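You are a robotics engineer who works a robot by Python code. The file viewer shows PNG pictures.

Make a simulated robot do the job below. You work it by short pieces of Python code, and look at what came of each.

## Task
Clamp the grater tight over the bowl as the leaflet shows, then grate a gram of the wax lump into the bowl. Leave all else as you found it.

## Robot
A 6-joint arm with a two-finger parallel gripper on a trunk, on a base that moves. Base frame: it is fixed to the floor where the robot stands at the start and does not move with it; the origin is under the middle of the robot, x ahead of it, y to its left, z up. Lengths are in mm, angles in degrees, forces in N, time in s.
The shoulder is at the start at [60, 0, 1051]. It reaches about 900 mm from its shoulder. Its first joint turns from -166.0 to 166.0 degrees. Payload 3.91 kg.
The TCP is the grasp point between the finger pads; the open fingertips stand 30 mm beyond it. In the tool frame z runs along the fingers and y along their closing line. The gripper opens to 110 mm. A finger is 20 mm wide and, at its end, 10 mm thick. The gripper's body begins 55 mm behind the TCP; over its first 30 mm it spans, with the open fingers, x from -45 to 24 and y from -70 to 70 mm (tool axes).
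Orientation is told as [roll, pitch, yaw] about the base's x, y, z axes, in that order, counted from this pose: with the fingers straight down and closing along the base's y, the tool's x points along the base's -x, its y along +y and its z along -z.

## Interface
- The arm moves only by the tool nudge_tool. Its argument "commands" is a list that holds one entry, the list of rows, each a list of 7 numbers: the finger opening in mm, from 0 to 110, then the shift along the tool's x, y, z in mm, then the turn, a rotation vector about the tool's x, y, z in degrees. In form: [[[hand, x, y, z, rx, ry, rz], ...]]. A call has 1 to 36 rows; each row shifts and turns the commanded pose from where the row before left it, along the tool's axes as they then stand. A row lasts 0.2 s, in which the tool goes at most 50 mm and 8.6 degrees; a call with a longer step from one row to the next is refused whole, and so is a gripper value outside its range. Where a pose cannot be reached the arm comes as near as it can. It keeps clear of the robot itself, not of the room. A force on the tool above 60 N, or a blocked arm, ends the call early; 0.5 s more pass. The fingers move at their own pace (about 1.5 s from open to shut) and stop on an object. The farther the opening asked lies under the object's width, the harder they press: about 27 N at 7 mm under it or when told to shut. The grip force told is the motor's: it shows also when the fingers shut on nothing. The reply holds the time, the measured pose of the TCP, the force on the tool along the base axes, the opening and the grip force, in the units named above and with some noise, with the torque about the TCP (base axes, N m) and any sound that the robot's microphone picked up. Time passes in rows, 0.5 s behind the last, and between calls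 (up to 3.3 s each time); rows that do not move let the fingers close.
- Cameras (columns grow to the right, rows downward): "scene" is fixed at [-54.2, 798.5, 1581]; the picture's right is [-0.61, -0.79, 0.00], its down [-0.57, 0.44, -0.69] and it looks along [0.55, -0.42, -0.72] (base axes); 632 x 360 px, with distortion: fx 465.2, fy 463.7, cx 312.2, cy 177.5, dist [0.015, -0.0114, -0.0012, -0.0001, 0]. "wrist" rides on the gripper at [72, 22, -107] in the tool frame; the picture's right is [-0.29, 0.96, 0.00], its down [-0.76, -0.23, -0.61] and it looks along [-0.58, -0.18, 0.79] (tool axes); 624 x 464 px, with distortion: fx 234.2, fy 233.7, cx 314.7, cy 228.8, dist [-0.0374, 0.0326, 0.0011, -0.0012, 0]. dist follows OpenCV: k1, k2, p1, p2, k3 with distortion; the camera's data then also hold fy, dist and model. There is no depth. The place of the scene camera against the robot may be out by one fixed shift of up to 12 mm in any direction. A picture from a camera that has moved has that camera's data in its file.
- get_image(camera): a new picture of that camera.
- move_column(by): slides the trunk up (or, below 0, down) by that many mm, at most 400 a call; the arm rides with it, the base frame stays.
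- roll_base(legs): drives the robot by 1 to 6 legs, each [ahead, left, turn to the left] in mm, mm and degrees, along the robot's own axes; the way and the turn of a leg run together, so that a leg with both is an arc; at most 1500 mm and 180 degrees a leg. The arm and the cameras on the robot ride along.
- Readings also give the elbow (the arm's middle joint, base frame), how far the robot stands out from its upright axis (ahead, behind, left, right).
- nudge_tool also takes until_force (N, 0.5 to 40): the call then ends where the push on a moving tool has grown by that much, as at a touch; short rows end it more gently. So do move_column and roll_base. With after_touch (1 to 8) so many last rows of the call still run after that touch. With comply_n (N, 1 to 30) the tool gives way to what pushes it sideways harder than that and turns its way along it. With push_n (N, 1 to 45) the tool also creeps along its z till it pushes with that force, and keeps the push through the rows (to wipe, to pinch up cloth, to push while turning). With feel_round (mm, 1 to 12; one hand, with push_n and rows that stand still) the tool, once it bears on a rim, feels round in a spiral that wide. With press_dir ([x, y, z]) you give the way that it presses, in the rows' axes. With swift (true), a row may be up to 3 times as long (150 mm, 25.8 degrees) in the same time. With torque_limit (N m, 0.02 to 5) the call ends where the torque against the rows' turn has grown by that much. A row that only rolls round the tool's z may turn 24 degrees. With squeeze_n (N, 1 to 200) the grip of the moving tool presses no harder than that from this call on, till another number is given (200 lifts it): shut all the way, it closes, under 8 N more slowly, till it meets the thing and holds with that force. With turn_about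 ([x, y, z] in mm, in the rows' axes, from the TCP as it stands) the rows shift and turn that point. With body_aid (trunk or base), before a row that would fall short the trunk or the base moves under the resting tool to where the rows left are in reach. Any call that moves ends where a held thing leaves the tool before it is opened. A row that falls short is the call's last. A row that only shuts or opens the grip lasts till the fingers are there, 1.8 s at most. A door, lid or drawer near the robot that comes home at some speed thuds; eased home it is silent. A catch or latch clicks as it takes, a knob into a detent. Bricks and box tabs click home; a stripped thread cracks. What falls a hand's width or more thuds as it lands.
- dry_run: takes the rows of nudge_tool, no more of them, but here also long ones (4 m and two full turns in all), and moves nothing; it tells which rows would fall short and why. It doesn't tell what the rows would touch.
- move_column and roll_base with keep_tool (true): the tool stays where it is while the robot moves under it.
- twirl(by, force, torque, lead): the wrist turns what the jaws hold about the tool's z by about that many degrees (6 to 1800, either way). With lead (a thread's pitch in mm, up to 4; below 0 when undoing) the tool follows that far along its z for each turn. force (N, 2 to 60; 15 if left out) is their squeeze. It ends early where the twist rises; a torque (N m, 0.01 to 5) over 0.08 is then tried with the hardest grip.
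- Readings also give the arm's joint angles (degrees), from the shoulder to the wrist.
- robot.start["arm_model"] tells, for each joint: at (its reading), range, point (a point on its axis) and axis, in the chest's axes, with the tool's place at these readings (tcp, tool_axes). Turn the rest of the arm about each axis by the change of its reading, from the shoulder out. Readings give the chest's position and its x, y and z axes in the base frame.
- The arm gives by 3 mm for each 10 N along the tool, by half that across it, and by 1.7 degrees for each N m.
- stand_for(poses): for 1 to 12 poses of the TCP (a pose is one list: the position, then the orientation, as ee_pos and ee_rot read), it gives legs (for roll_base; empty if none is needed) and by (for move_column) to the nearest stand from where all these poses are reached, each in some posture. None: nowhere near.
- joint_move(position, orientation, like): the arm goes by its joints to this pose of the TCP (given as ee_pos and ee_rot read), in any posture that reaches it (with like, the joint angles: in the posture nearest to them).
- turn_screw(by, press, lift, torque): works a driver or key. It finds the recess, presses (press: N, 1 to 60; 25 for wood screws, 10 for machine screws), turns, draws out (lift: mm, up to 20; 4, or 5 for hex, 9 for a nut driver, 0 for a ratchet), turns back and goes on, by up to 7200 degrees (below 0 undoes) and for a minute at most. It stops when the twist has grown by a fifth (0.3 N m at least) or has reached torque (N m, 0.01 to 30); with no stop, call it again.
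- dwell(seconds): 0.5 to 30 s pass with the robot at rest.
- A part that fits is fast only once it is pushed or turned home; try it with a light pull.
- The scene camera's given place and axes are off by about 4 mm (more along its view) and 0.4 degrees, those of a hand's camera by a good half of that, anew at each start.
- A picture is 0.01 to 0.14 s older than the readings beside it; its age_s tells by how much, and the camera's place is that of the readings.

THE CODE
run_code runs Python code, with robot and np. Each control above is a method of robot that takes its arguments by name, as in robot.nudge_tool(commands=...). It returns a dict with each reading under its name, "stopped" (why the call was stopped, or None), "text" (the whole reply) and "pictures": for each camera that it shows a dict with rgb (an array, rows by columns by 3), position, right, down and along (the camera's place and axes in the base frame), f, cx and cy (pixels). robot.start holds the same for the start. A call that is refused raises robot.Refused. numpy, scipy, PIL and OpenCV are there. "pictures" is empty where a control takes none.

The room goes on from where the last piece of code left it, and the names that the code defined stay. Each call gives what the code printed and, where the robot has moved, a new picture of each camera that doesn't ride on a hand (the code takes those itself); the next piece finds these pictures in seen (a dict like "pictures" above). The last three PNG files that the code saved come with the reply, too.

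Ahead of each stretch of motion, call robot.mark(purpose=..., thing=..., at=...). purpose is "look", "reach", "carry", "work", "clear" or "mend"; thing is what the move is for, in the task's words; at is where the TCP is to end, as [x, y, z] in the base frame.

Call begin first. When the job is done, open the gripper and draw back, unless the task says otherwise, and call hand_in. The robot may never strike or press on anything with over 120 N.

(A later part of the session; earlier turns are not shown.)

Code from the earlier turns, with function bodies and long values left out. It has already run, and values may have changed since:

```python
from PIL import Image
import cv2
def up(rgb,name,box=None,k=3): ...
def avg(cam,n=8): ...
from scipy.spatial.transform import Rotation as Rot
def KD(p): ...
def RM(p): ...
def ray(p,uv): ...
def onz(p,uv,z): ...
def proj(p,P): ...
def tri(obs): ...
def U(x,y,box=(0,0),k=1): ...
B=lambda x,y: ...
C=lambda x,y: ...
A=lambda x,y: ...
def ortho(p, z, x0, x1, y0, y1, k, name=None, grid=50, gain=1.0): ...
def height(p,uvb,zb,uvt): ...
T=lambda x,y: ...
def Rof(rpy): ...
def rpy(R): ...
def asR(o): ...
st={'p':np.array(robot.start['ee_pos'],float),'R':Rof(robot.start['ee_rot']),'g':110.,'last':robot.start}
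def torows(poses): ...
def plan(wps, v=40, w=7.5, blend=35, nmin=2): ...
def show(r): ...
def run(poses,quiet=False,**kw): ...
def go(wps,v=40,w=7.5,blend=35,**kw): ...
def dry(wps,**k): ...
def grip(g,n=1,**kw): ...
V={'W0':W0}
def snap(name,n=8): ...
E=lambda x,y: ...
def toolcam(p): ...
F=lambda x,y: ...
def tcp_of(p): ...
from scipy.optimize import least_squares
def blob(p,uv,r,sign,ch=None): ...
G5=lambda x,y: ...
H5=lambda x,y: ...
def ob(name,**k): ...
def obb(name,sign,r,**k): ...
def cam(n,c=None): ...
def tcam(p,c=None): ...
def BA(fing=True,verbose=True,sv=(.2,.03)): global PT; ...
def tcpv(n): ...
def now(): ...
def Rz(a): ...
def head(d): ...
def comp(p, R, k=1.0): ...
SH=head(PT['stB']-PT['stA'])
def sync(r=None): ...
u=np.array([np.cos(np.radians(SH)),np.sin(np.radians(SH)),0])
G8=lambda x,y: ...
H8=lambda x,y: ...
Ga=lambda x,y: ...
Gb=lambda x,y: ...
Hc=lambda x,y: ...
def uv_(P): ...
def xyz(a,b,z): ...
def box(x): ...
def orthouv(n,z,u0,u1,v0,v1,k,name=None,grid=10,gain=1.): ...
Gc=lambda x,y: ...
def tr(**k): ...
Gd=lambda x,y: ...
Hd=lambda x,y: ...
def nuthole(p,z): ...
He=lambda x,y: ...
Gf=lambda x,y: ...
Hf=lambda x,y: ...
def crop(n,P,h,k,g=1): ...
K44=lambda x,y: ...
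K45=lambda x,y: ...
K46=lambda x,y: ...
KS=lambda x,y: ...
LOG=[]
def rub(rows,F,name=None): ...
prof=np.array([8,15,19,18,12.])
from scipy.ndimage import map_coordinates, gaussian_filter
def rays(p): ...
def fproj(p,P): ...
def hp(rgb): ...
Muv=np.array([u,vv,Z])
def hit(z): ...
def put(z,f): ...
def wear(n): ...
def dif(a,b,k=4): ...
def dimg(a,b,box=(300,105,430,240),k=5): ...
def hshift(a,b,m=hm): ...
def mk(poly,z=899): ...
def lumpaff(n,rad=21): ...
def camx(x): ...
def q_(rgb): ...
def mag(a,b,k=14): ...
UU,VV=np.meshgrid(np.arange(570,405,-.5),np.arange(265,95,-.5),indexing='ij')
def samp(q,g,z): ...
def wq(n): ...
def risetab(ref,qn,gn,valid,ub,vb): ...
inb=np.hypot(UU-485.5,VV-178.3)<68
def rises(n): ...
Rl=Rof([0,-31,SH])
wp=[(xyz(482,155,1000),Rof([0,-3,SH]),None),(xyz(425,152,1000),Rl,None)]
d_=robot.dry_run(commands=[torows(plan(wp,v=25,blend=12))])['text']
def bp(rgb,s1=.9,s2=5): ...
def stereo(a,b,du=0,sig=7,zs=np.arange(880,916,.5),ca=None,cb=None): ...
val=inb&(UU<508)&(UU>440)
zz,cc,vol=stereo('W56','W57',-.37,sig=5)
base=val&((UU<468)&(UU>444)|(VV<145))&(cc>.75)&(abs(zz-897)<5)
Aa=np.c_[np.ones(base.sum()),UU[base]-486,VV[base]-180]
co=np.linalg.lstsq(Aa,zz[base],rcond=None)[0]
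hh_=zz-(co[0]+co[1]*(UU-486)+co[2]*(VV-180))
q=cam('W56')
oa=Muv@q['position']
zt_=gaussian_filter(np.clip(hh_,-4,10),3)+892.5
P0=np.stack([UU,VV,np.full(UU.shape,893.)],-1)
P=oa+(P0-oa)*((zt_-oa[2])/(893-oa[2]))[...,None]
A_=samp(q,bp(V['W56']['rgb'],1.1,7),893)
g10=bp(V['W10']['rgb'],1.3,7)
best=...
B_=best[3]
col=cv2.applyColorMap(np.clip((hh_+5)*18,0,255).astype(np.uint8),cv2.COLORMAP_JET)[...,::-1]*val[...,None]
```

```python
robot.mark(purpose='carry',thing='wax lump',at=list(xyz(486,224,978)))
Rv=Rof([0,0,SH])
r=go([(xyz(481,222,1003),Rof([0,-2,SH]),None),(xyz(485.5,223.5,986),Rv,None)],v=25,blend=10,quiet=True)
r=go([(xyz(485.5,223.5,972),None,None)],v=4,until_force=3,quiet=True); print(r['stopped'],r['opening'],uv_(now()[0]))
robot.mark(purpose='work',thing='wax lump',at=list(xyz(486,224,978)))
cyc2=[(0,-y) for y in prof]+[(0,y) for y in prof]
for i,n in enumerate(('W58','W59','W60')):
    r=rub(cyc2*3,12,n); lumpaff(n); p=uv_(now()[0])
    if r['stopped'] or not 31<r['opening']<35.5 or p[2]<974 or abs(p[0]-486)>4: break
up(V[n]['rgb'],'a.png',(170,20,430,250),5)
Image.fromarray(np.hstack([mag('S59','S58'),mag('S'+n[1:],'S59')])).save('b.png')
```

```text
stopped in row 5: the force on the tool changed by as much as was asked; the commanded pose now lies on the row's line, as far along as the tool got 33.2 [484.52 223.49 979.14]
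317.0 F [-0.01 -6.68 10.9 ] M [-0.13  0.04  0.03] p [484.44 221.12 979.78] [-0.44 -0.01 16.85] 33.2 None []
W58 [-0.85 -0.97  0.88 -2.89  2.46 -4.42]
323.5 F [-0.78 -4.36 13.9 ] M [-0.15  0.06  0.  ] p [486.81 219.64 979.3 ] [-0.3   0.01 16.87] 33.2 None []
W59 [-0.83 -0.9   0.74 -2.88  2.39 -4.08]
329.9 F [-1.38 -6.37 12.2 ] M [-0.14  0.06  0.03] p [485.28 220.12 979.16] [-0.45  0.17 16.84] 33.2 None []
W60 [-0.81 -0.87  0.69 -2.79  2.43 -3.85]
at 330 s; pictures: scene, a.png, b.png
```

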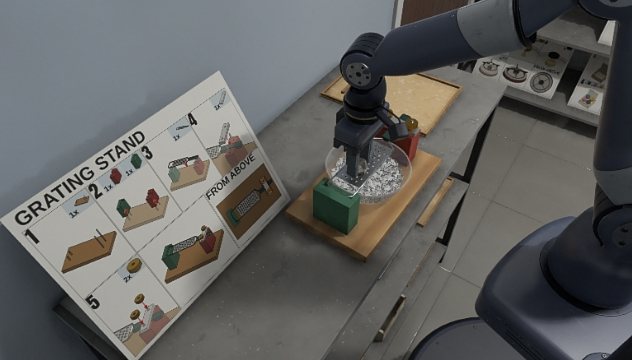

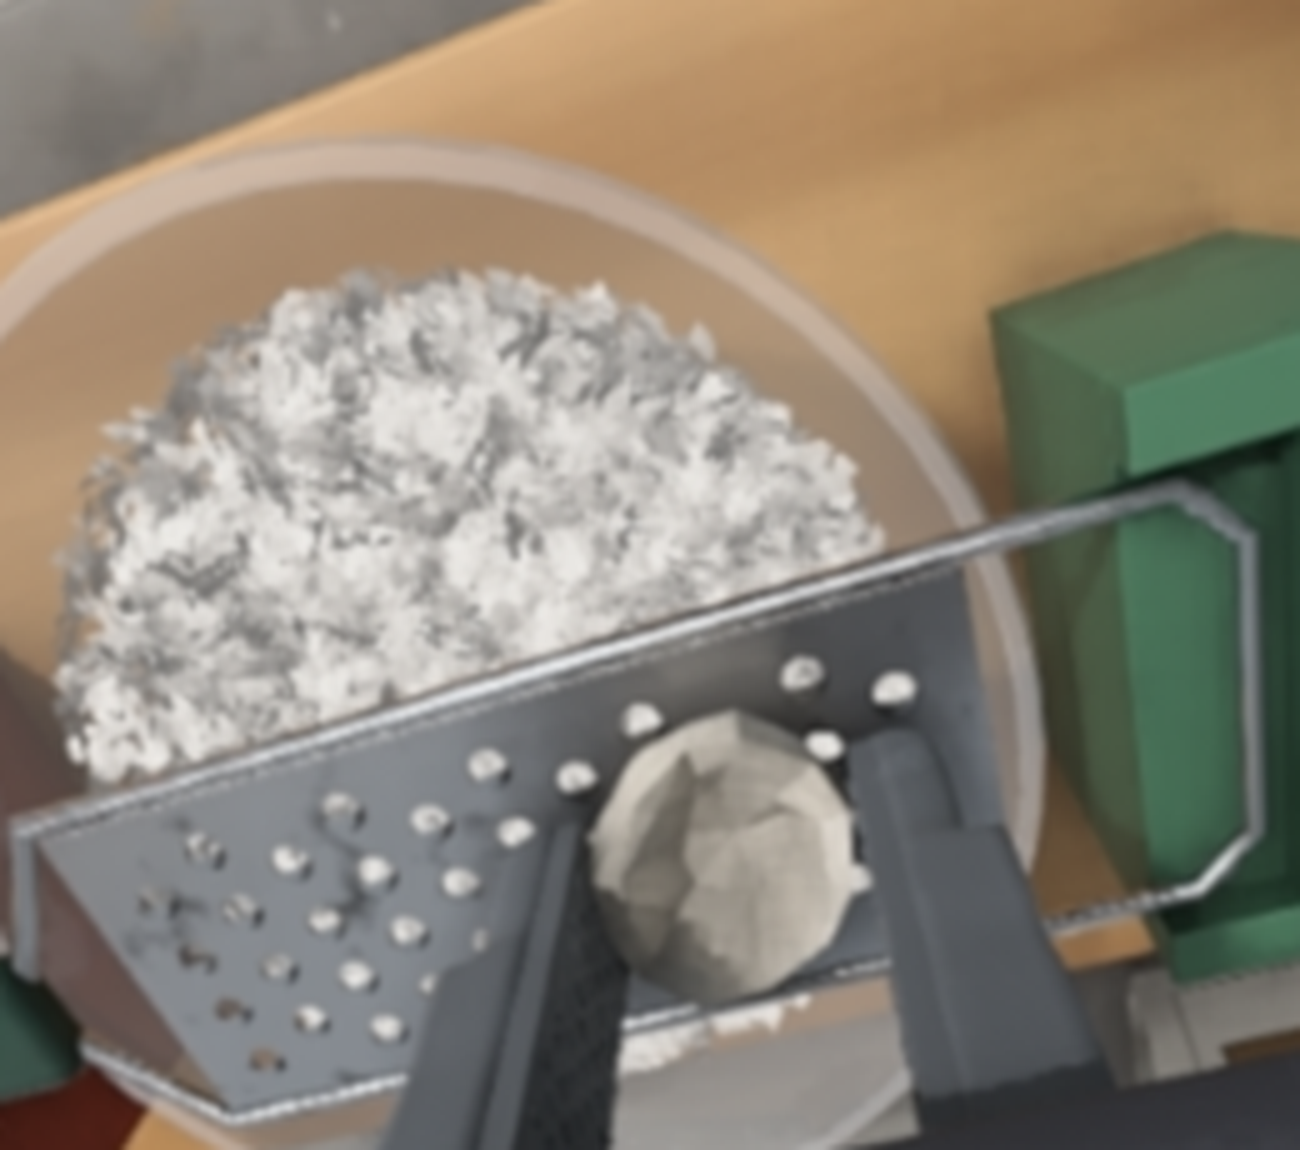

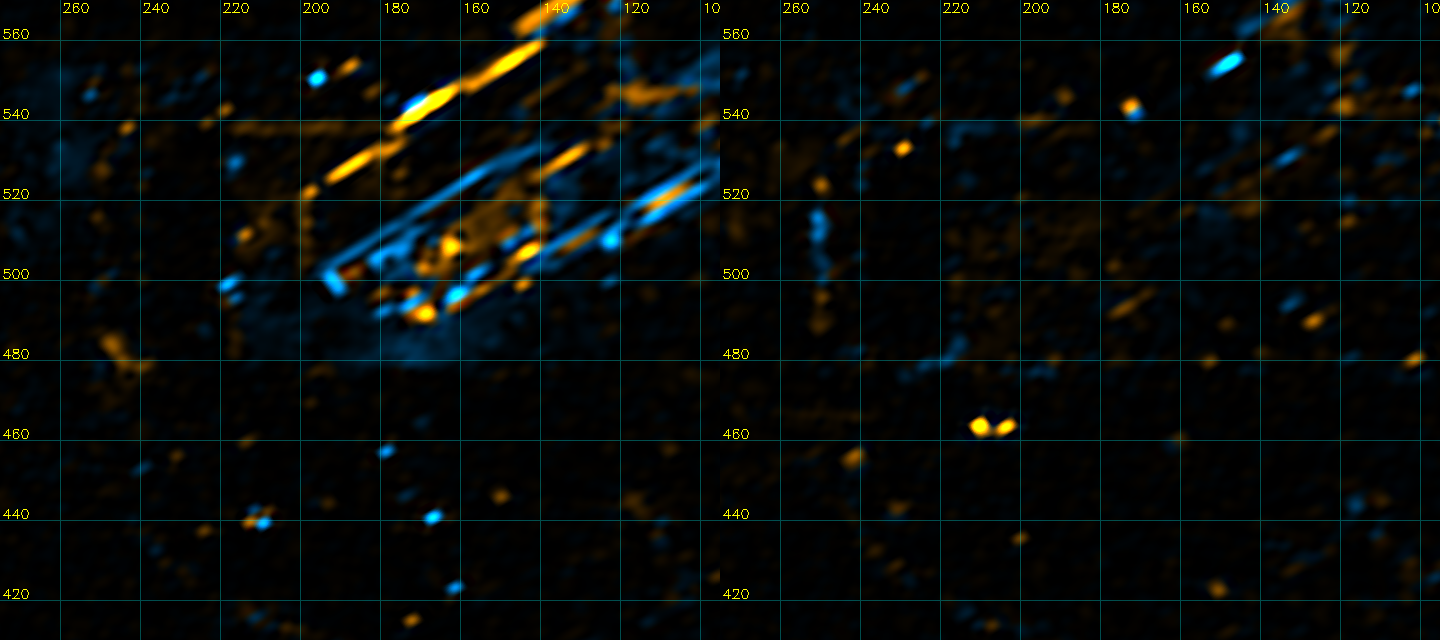

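```python
for a_,b_ in [('S58','S55'),('S59','S58'),('S60','S59'),('S60','S55'),('S60','S51')]: hshift(a_,b_)
Image.fromarray(np.hstack([mag('S58','S55'),mag('S60','S51')])).save('a.png')
Image.fromarray(np.vstack([orthouv(dict(cam(n),rgb=(V[n]['rgb']-80)*1.6),939.5,445,520,115,265,6,grid=0) for n in ('W58','W59','W60')])).save('b.png')
Image.fromarray(dimg('S60','S51',(270,100,460,275),6)).save('c.png')
```

```text
S58 S55 shift px [29. -2.] /1000 changed 35 of 878
S59 S58 shift px [-5. -5.] /1000 changed 7 of 878
S60 S59 shift px [-10.  -1.] /1000 changed 5 of 878
S60 S55 shift px [14. -5.] /1000 changed 36 of 878
S60 S51 shift px [ -6. -55.] /1000 changed 168 of 878
at 330 s; pictures: a.png, b.png, c.png
```

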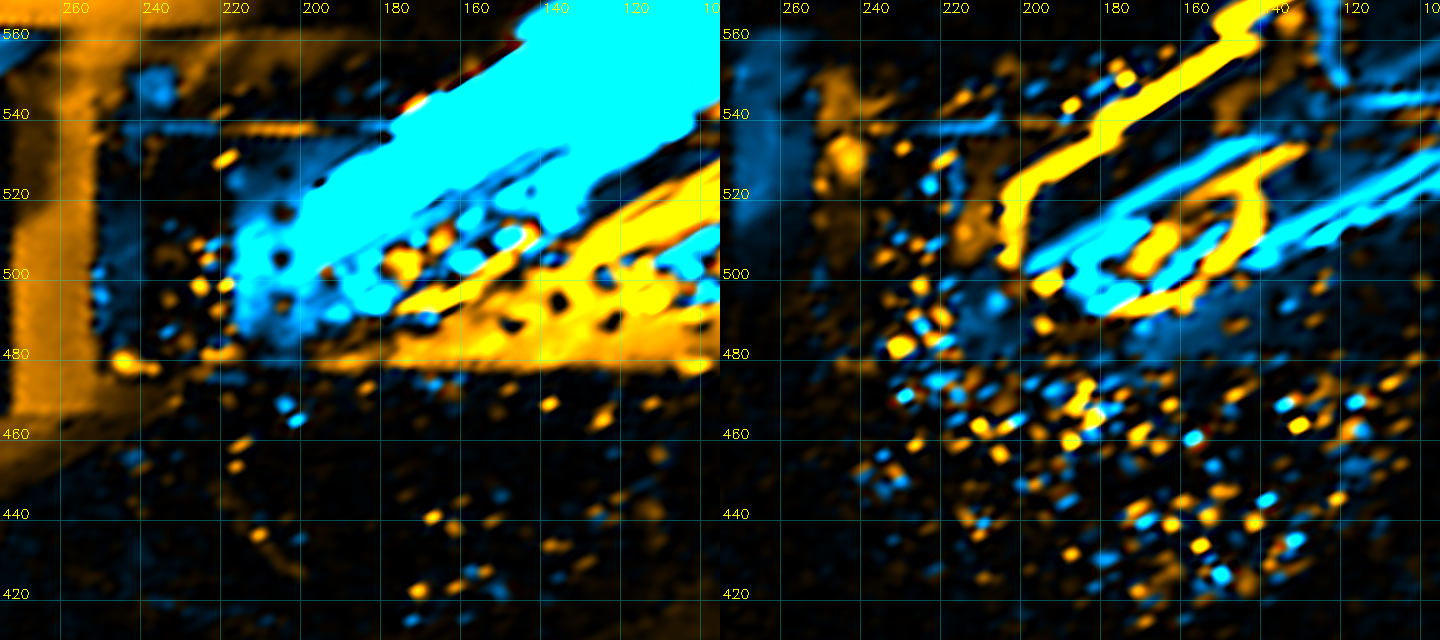

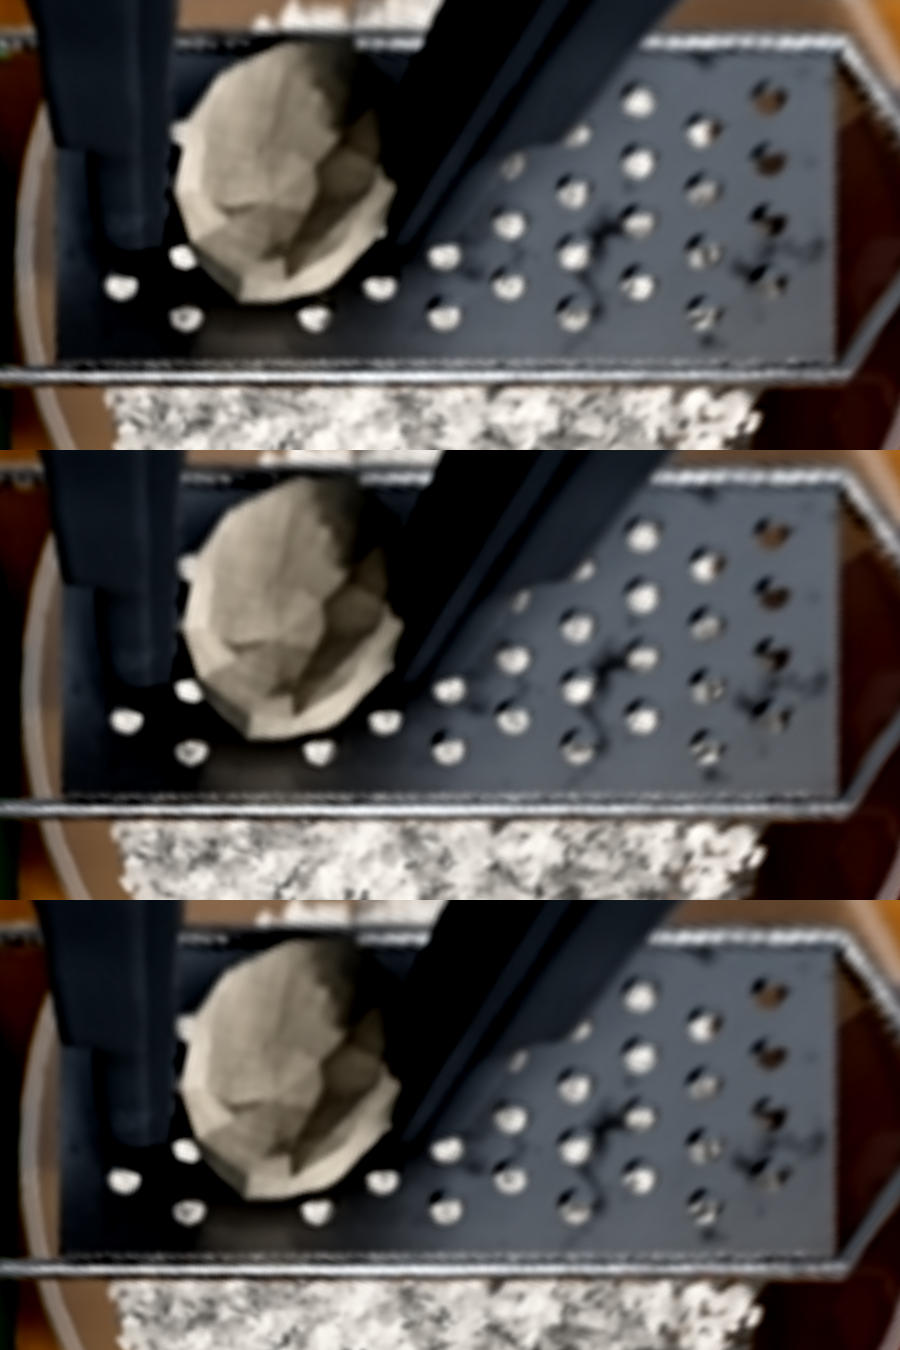

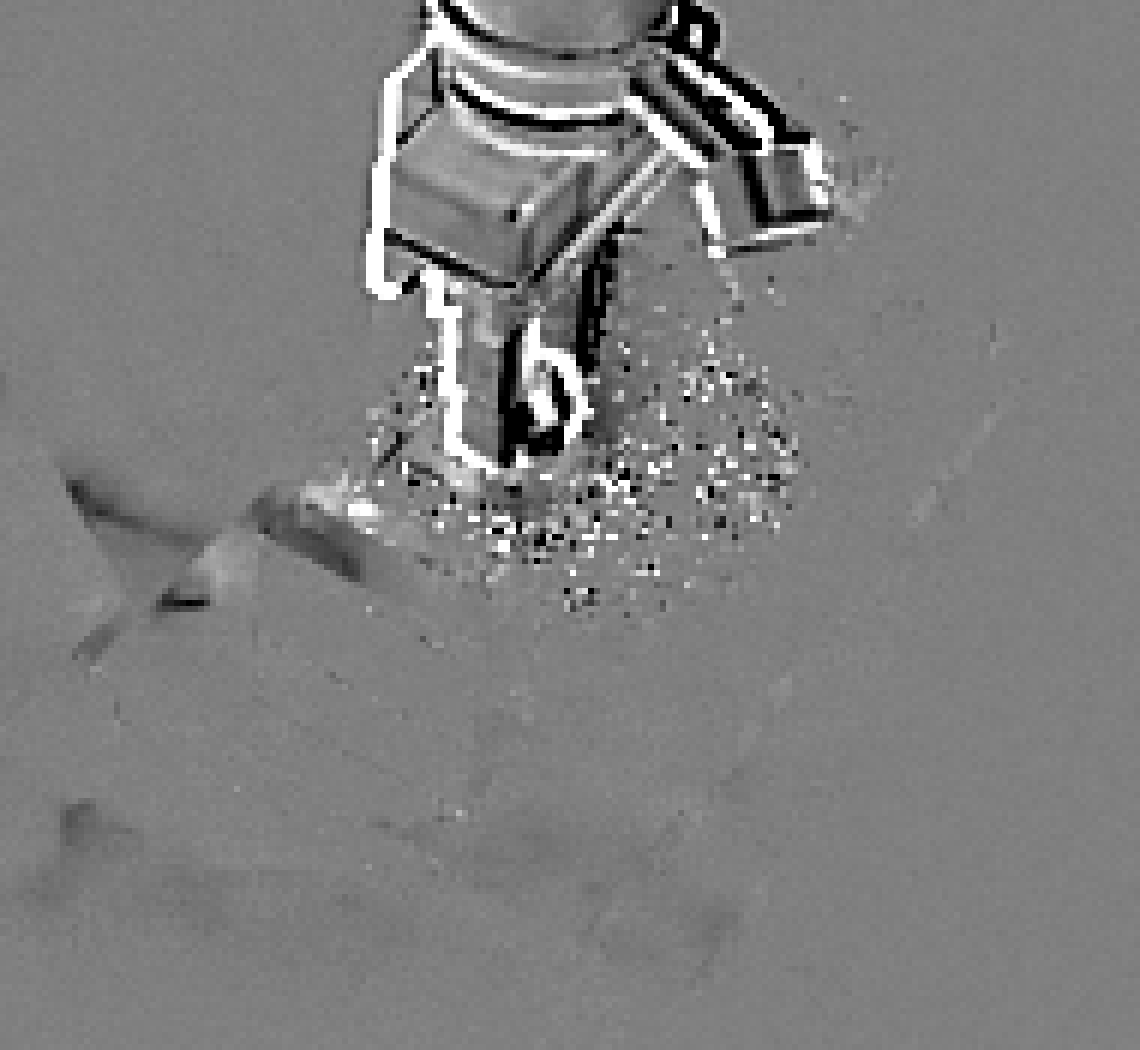

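```python
st['p']=xyz(485.5,221,976); st['R']=Rv; st['g']=10.
robot.mark(purpose='look',thing='grated wax in the bowl',at=list(xyz(425,195,1000)))
r=go([(xyz(482,219,1000),Rof([0,-3,SH]),None),(xyz(425.3,195,999.5),Rl,None)],v=25,blend=12,quiet=True); print(r['opening'],uv_(now()[0]),rpy(now()[1]))
W61=snap('W61',24); V['S61']=avg('scene',16)
g57,g61=bp(V['W57']['rgb'],.7,5),bp(W61['rgb'],.7,5); A_=samp(cam('W57'),g57,893); kk=inb&(UU<505)&(UU>435)
def adj(x):
    q=cam('W61'); q['position']=q['position']+x[:3]@Muv; M=RM(q)@Rot.from_rotvec(x[3:],degrees=True).as_matrix().T; q['right'],q['down'],q['along']=M; return q
s=least_squares(lambda x:np.r_[(samp(adj(x),g61,893)-A_)[kk][::3],x[3:]*.3],np.zeros(6)+.01,loss='soft_l1',f_scale=.01,max_nfev=25); print(s.x); q61=adj(s.x)
i0=orthouv(dict(cam('W57'),rgb=(V['W57']['rgb']-90)*1.7),893,450,520,105,255,7,grid=0).astype(float); i1=orthouv(dict(q61,rgb=(W61['rgb']-90)*1.7),893,450,520,105,255,7,grid=0).astype(float)
Image.fromarray(np.clip(np.vstack([i0,i1,128+3*(i1-i0)]),0,255).astype(np.uint8)).save('a.png')
```

```text
33.2 [424.91 197.2  999.48] [ -0.1  -31.06  16.91]
[ 0.58  0.89  0.43 -0.04  0.15 -0.14]
at 332 s; pictures: scene, a.png
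```

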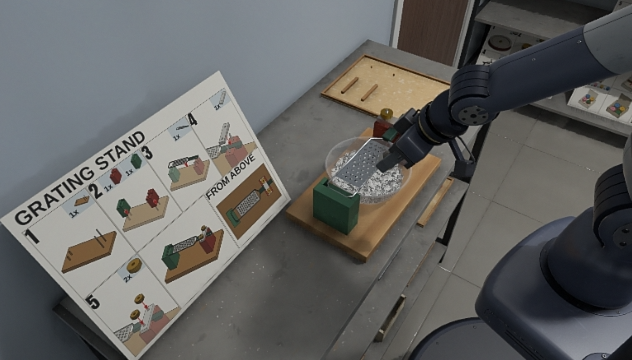

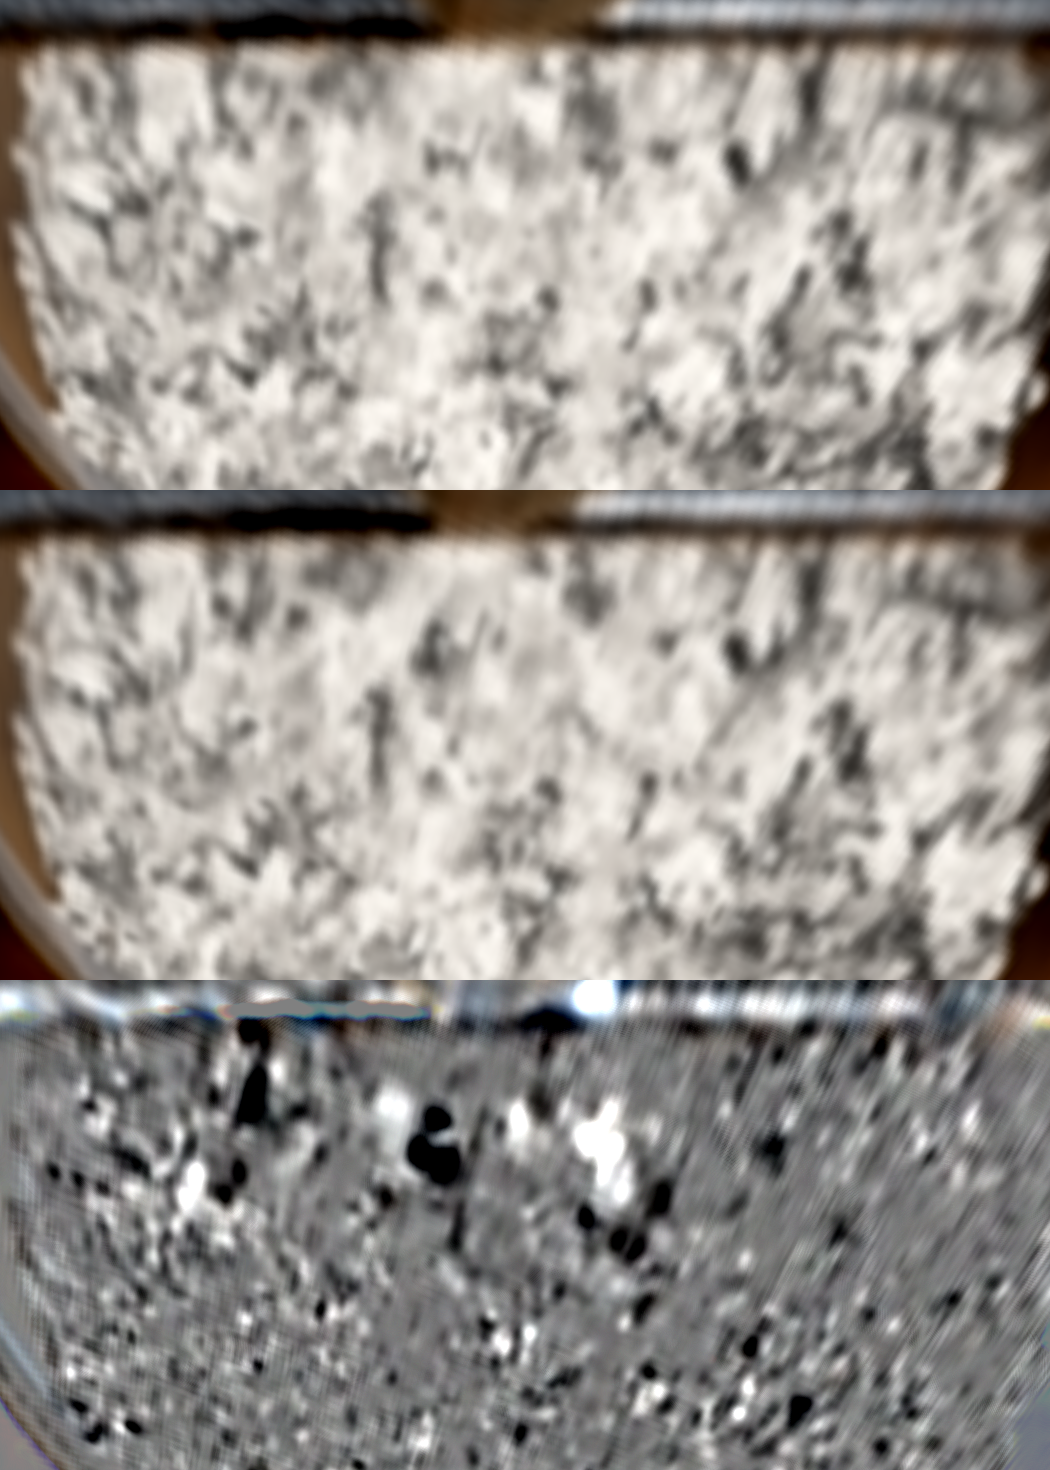

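```python
def align(n,refq,refn,kk,z=892):
    A_=samp(refq,bp(V[refn]['rgb'],.7,5),z); g=bp(V[n]['rgb'],.7,5)
    P=np.c_[UU[kk],VV[kk],np.full(kk.sum(),z)][::3]@Muv; a_=A_[kk][::3]
    def adj(x):
        q=cam(n); q['position']=q['position']+x[:3]@Muv; M=RM(q)@Rot.from_rotvec(x[3:],degrees=True).as_matrix().T; q['right'],q['down'],q['along']=M; return q
    def res(x):
        c=fproj(adj(x),P); return np.r_[map_coordinates(g,[c[:,1],c[:,0]],order=3)-a_,x[3:]*.3]
    x0=min([np.array([a,b,.01,.01,.01,.01]) for a in np.arange(-2.4,2.5,1.2) for b in np.arange(-2.4,2.5,1.2)],key=lambda x:(res(x)**2).sum())
    return adj(least_squares(res,x0,loss='soft_l1',f_scale=.01,max_nfev=25).x)
kk=inb&(UU<462)
def strip(q,n): return orthouv(dict(q,rgb=(V[n]['rgb']-120)*2.2),896,474,503,125,240,6.3,grid=0)
L=[strip(wq(n),n) for n in ('W50','W52','W53','W54','W55')]
q58=align('W58',wq('W50'),'W50',kk)
Rr=[strip(align('W51',q58,'W58',kk),'W51'),strip(q58,'W58')]+[strip(align(n,q58,'W58',kk),n) for n in ('W59','W60')]; Rr.append(Rr[0]*0)
Image.fromarray(np.hstack([np.vstack(L),np.vstack(Rr)])).save('a.png')
Image.fromarray(np.hstack([mag('S61','S57'),mag('S57','S43')])).save('b.png')
```

```text
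at 332 s; pictures: a.png, b.png
```

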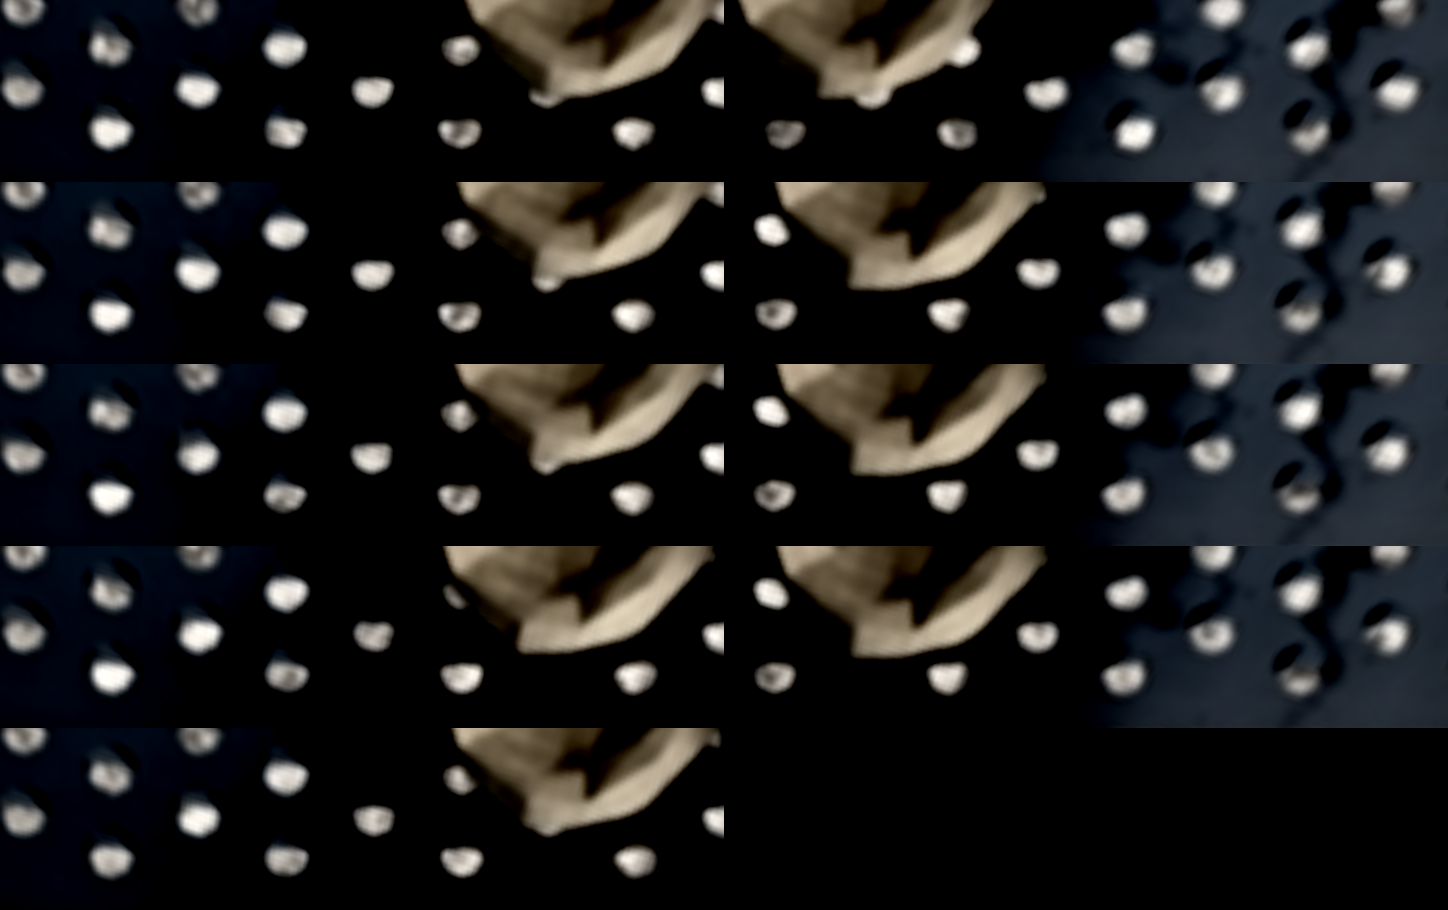

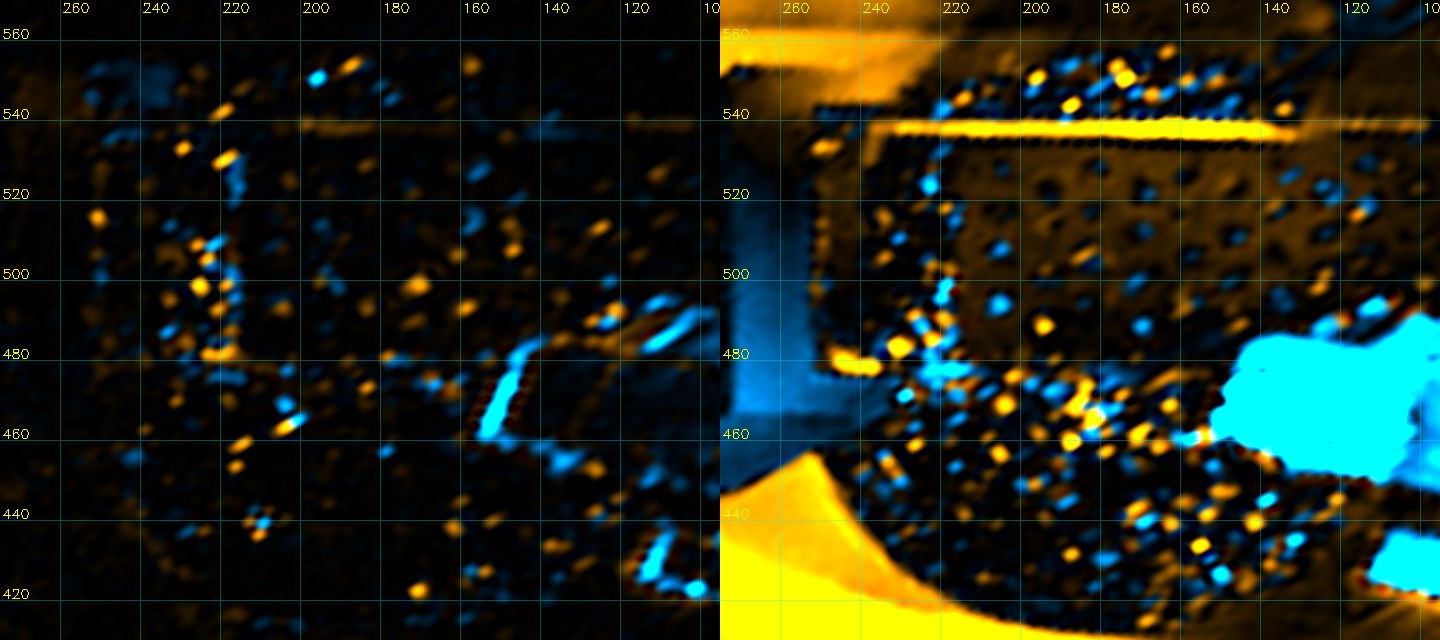

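```python
import inspect
print(now())
print(cyc2)
w=robot.get_image(camera='wrist')['pictures']['wrist']
s=robot.get_image(camera='scene')['pictures']['scene']
from PIL import Image
Image.fromarray(w['rgb']).resize((1248,928),Image.LANCZOS).save('a.png')
Image.fromarray(s['rgb']).resize((1264,720),Image.LANCZOS).save('b.png')
print(list(V.keys()))
```

```text
(array([350.93, 310.31, 999.48]), array([[-0.82, -0.29,  0.49],
       [-0.25,  0.96,  0.15],
       [-0.52, -0.  , -0.86]]))
[(0, np.float64(-8.0)), (0, np.float64(-15.0)), (0, np.float64(-19.0)), (0, np.float64(-18.0)), (0, np.float64(-12.0)), (0, np.float64(8.0)), (0, np.float64(15.0)), (0, np.float64(19.0)), (0, np.float64(18.0)), (0, np.float64(12.0))]
['W0', 'W1', 'W2', 'W3', 'W4', 'W5', 'S', 'S5', 'W6', 'W7', 'W8', 'S8', 'W9', 'W10', 'S10', 'W11', 'S11', 'W12', 'W13', 'S13', 'W13b', 'W14', 'W15', 'S15', 'W16', 'S16', 'W17', 'S17', 'W18', 'W19', 'S19', 'W20', 'W21', 'S21', 'W22', 'S22', 'W23', 'S23', 'W24', 'W25', 'W26', 'S26', 'W27', 'S27', 'W28', 'S28', 'W29', 'W30', 'S30', 'W31', 'S31', 'W32', 'S32', 'W33', 'W34', 'W35', 'S35', 'W36', 'W37', 'W38', 'S38', 'W39', 'S39', 'W40', 'S40', 'W41', 'W42', 'W43', 'S43', 'W44', 'W45', 'W46', 'S46', 'W47', 'S47', 'W48', 'W49', 'S49', 'W50', 'S50', 'W51', 'S51', 'W52', 'S52', 'W53', 'S53', 'W54', 'S54', 'W55', 'S55', 'W56', 'W57', 'S57', 'W58', 'S58', 'W59', 'S59', 'W60', 'S60', 'W61', 'S61']
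at 332 s; pictures: a.png, b.png
```

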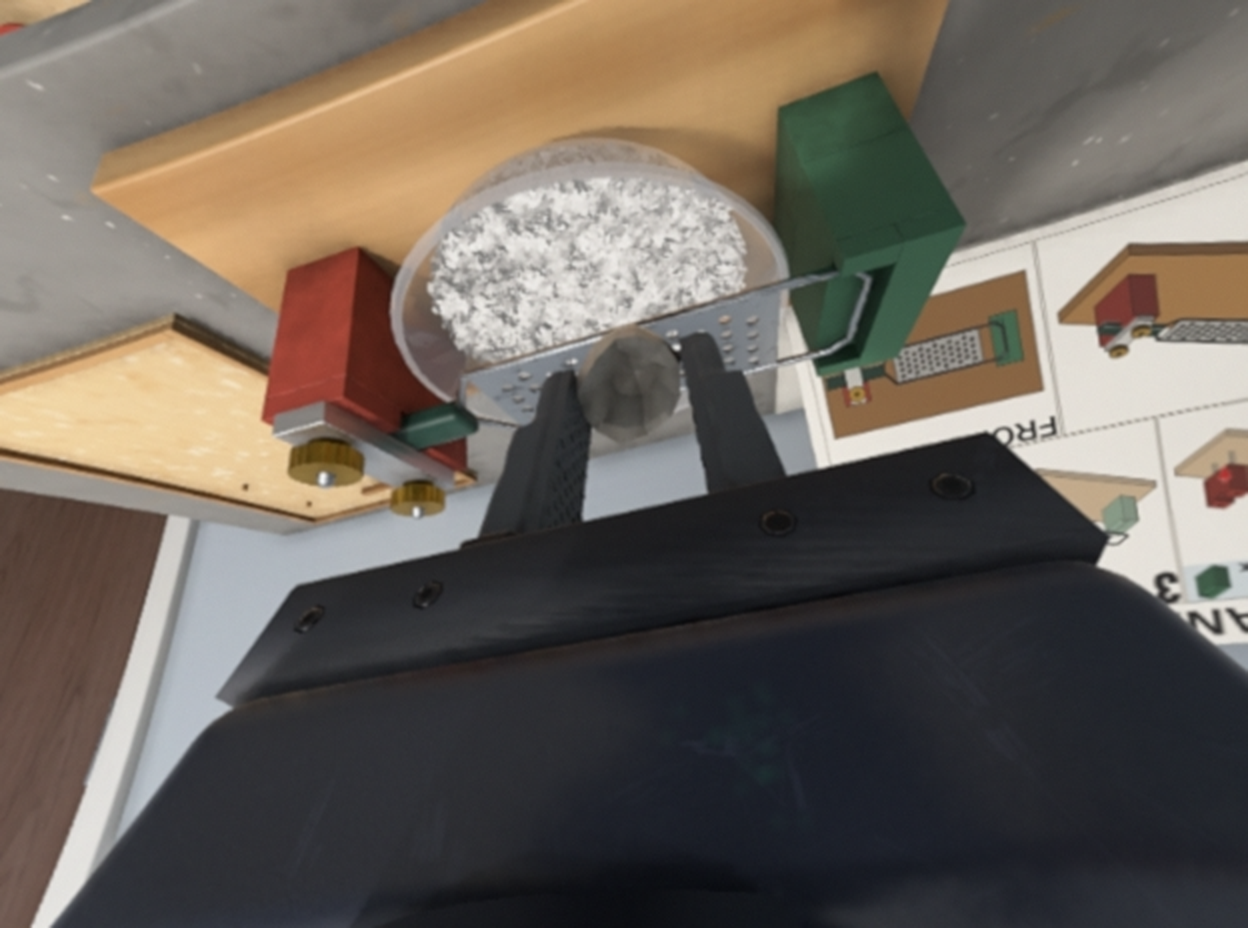

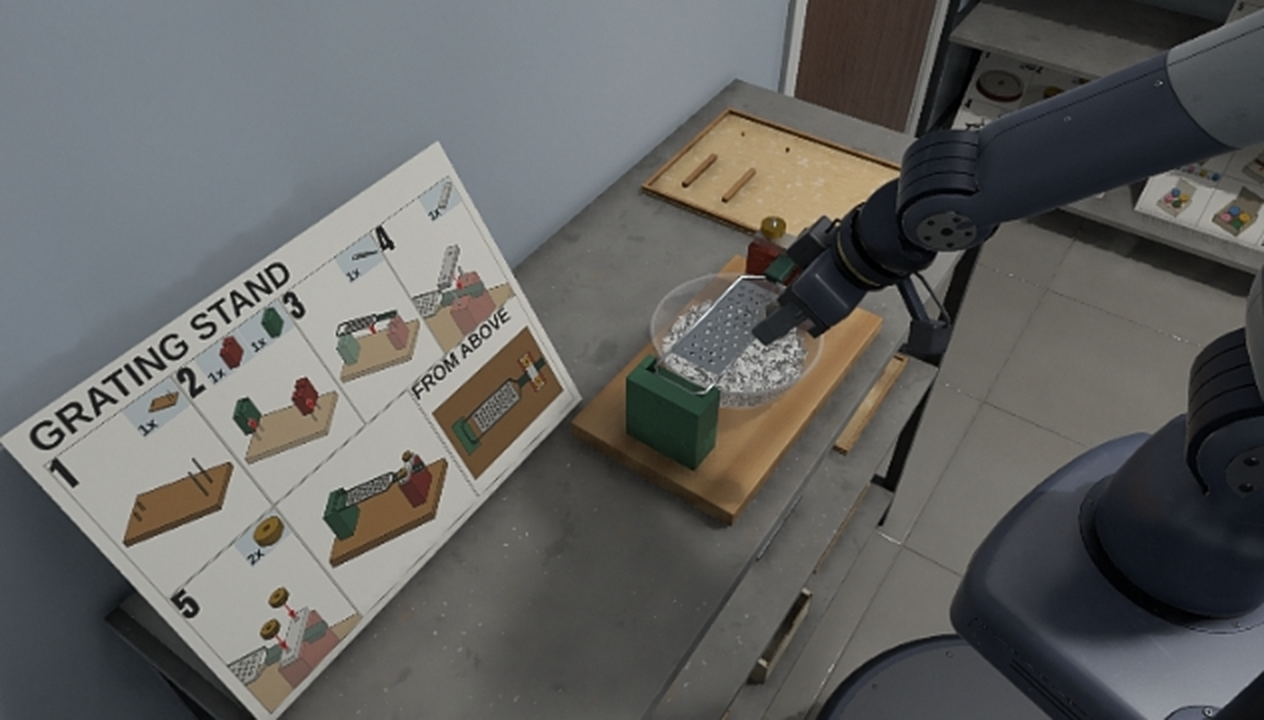

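```python
for k in ['W49','W50','W51','W52','W53','W54','W55','W56','W57','W58','W59','W60','W61']:
    p=V[k]; print(k, uv_(p['ee'][0]), p['ee'][1], p['r'].get('clock'), p['r'].get('opening'), uv_(p['r'].get('contact_force')))
for l in LOG: print(len(l[0]), l[1], uv_(l[2]), uv_(l[3]))
ims=[]
for k in ['W57','W61']:
    im=Image.fromarray(np.clip(V[k]['rgb'],0,255).astype(np.uint8)).crop((190,60,400,200)).resize((1260,840),Image.LANCZOS); ims.append(im)
ims[0].save('a.png'); ims[1].save('b.png')
```

```text
W49 [486.77 155.92 993.8 ] [-0.1  0.1 16.9] 278.3 33.3 [ 0.34  0.11 -0.4 ]
W50 [486.21 153.69 981.3 ] [-0.2  0.  16.9] 281.1 32.7 [-1.04 -0.    9.1 ]
W51 [485.57 224.73 980.1 ] [-0.3  0.  16.8] 282.6 32.7 [ 0.34 -2.71  7.6 ]
W52 [485.68 154.37 980.6 ] [ 0.2 -0.1 16.8] 284.1 32.9 [0.33 2.51 7.5 ]
W53 [484.9  154.18 980.1 ] [ 0.3  0.  16.8] 290.5 32.3 [-0.32  3.12  7.  ]
W54 [484.57 156.58 980.  ] [ 0.4 -0.2 16.8] 297.0 32.6 [ 0.63  3.88 12.4 ]
W55 [485.81 155.48 978.6 ] [ 0.2  0.  16.8] 303.5 33.2 [-0.18  3.6  12.  ]
W56 [ 425.34  150.74 1000.8 ] [  0.  -31.   16.8] 305.9 33.2 [ 0.83 -0.35  0.  ]
W57 [425.85 194.83 999.9 ] [ -0.1 -31.   16.9] 307.2 33.2 [0.03 0.1  0.2 ]
W58 [485.7  219.57 980.4 ] [-0.5 -0.1 16.8] 317.0 33.2 [-0.01 -6.68 10.9 ]
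W59 [483.64 219.67 980.5 ] [-0.4  0.  16.8] 323.5 33.2 [-0.78 -4.36 13.9 ]
W60 [483.67 219.76 980.5 ] [-0.6  0.  16.8] 329.9 33.2 [-1.38 -6.37 12.2 ]
W61 [424.02 198.51 999.6 ] [ -0.1 -31.   16.9] 331.8 33.2 [-0.31 -0.33 -0.2 ]
4 8 [-1.04 -0.    9.1 ] [485.33 154.83 978.56]
5 8 [ 0.34 -2.71  7.6 ] [485.99 227.07 979.5 ]
5 8 [0.33 2.51 7.5 ] [486.46 155.83 979.75]
30 9 [-0.32  3.12  7.  ] [487.33 155.85 980.1 ]
30 13 [ 0.63  3.88 12.4 ] [484.77 156.47 979.79]
30 13 [-0.18  3.6  12.  ] [487.25 156.56 978.48]
30 12 [-0.01 -6.68 10.9 ] [484.44 221.12 979.78]
30 12 [-0.78 -4.36 13.9 ] [486.81 219.64 979.3 ]
30 12 [-1.38 -6.37 12.2 ] [485.28 220.12 979.16]
at 332 s; pictures: a.png, b.png
```

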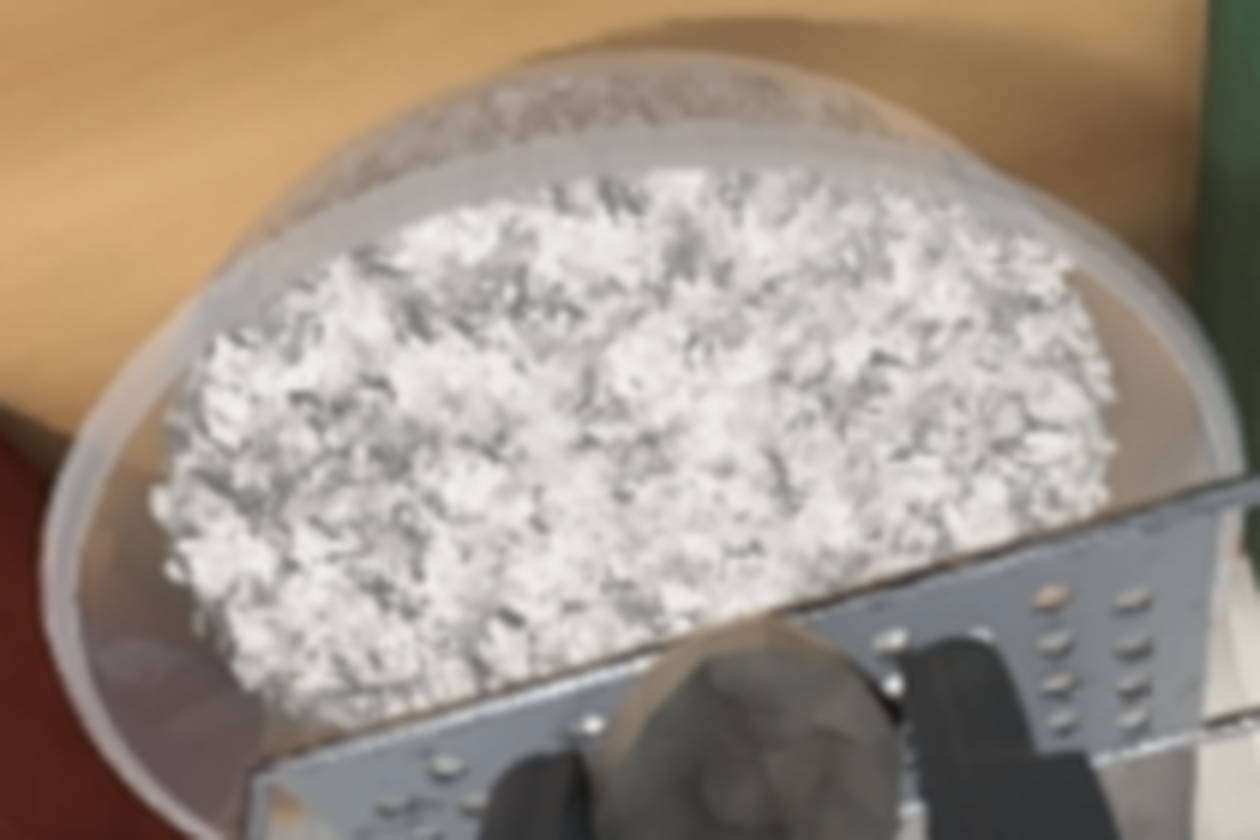

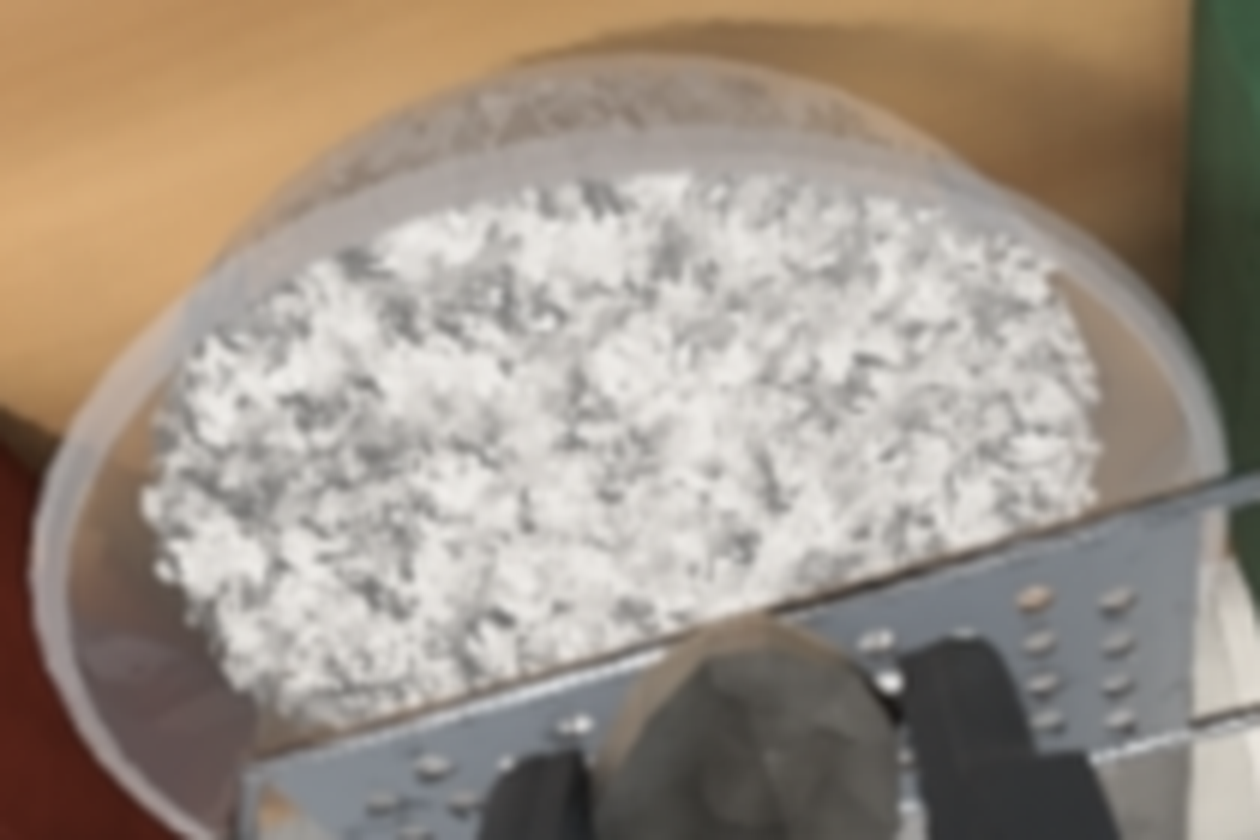

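```python
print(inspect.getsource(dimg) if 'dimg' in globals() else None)
pairs=[('S52','S50'),('S53','S52'),('S54','S53'),('S55','S54'),('S59','S58'),('S60','S59'),('S61','S57')]
tiles=[]
box=(315,125,425,215)
for a,b in pairs:
    A_=V[a]['rgb'];B_=V[b]['rgb']; d=(A_-B_).mean(2)
    D=np.clip(128+d*6,0,255)
    t1=Image.fromarray(np.clip(A_,0,255).astype(np.uint8)).crop(box).resize((440,360),Image.BICUBIC)
    t2=Image.fromarray(D.astype(np.uint8)).convert('RGB').crop(box).resize((440,360),Image.BICUBIC)
    tiles.append(np.vstack([np.array(t1),np.array(t2)]))
Image.fromarray(np.hstack(tiles[:4])).save('a.png'); Image.fromarray(np.hstack(tiles[4:])).save('b.png')
```

```text
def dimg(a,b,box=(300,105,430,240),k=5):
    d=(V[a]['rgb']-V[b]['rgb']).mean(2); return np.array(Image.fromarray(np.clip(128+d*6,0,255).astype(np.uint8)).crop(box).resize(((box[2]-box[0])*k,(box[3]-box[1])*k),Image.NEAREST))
at 332 s; pictures: a.png, b.png
```

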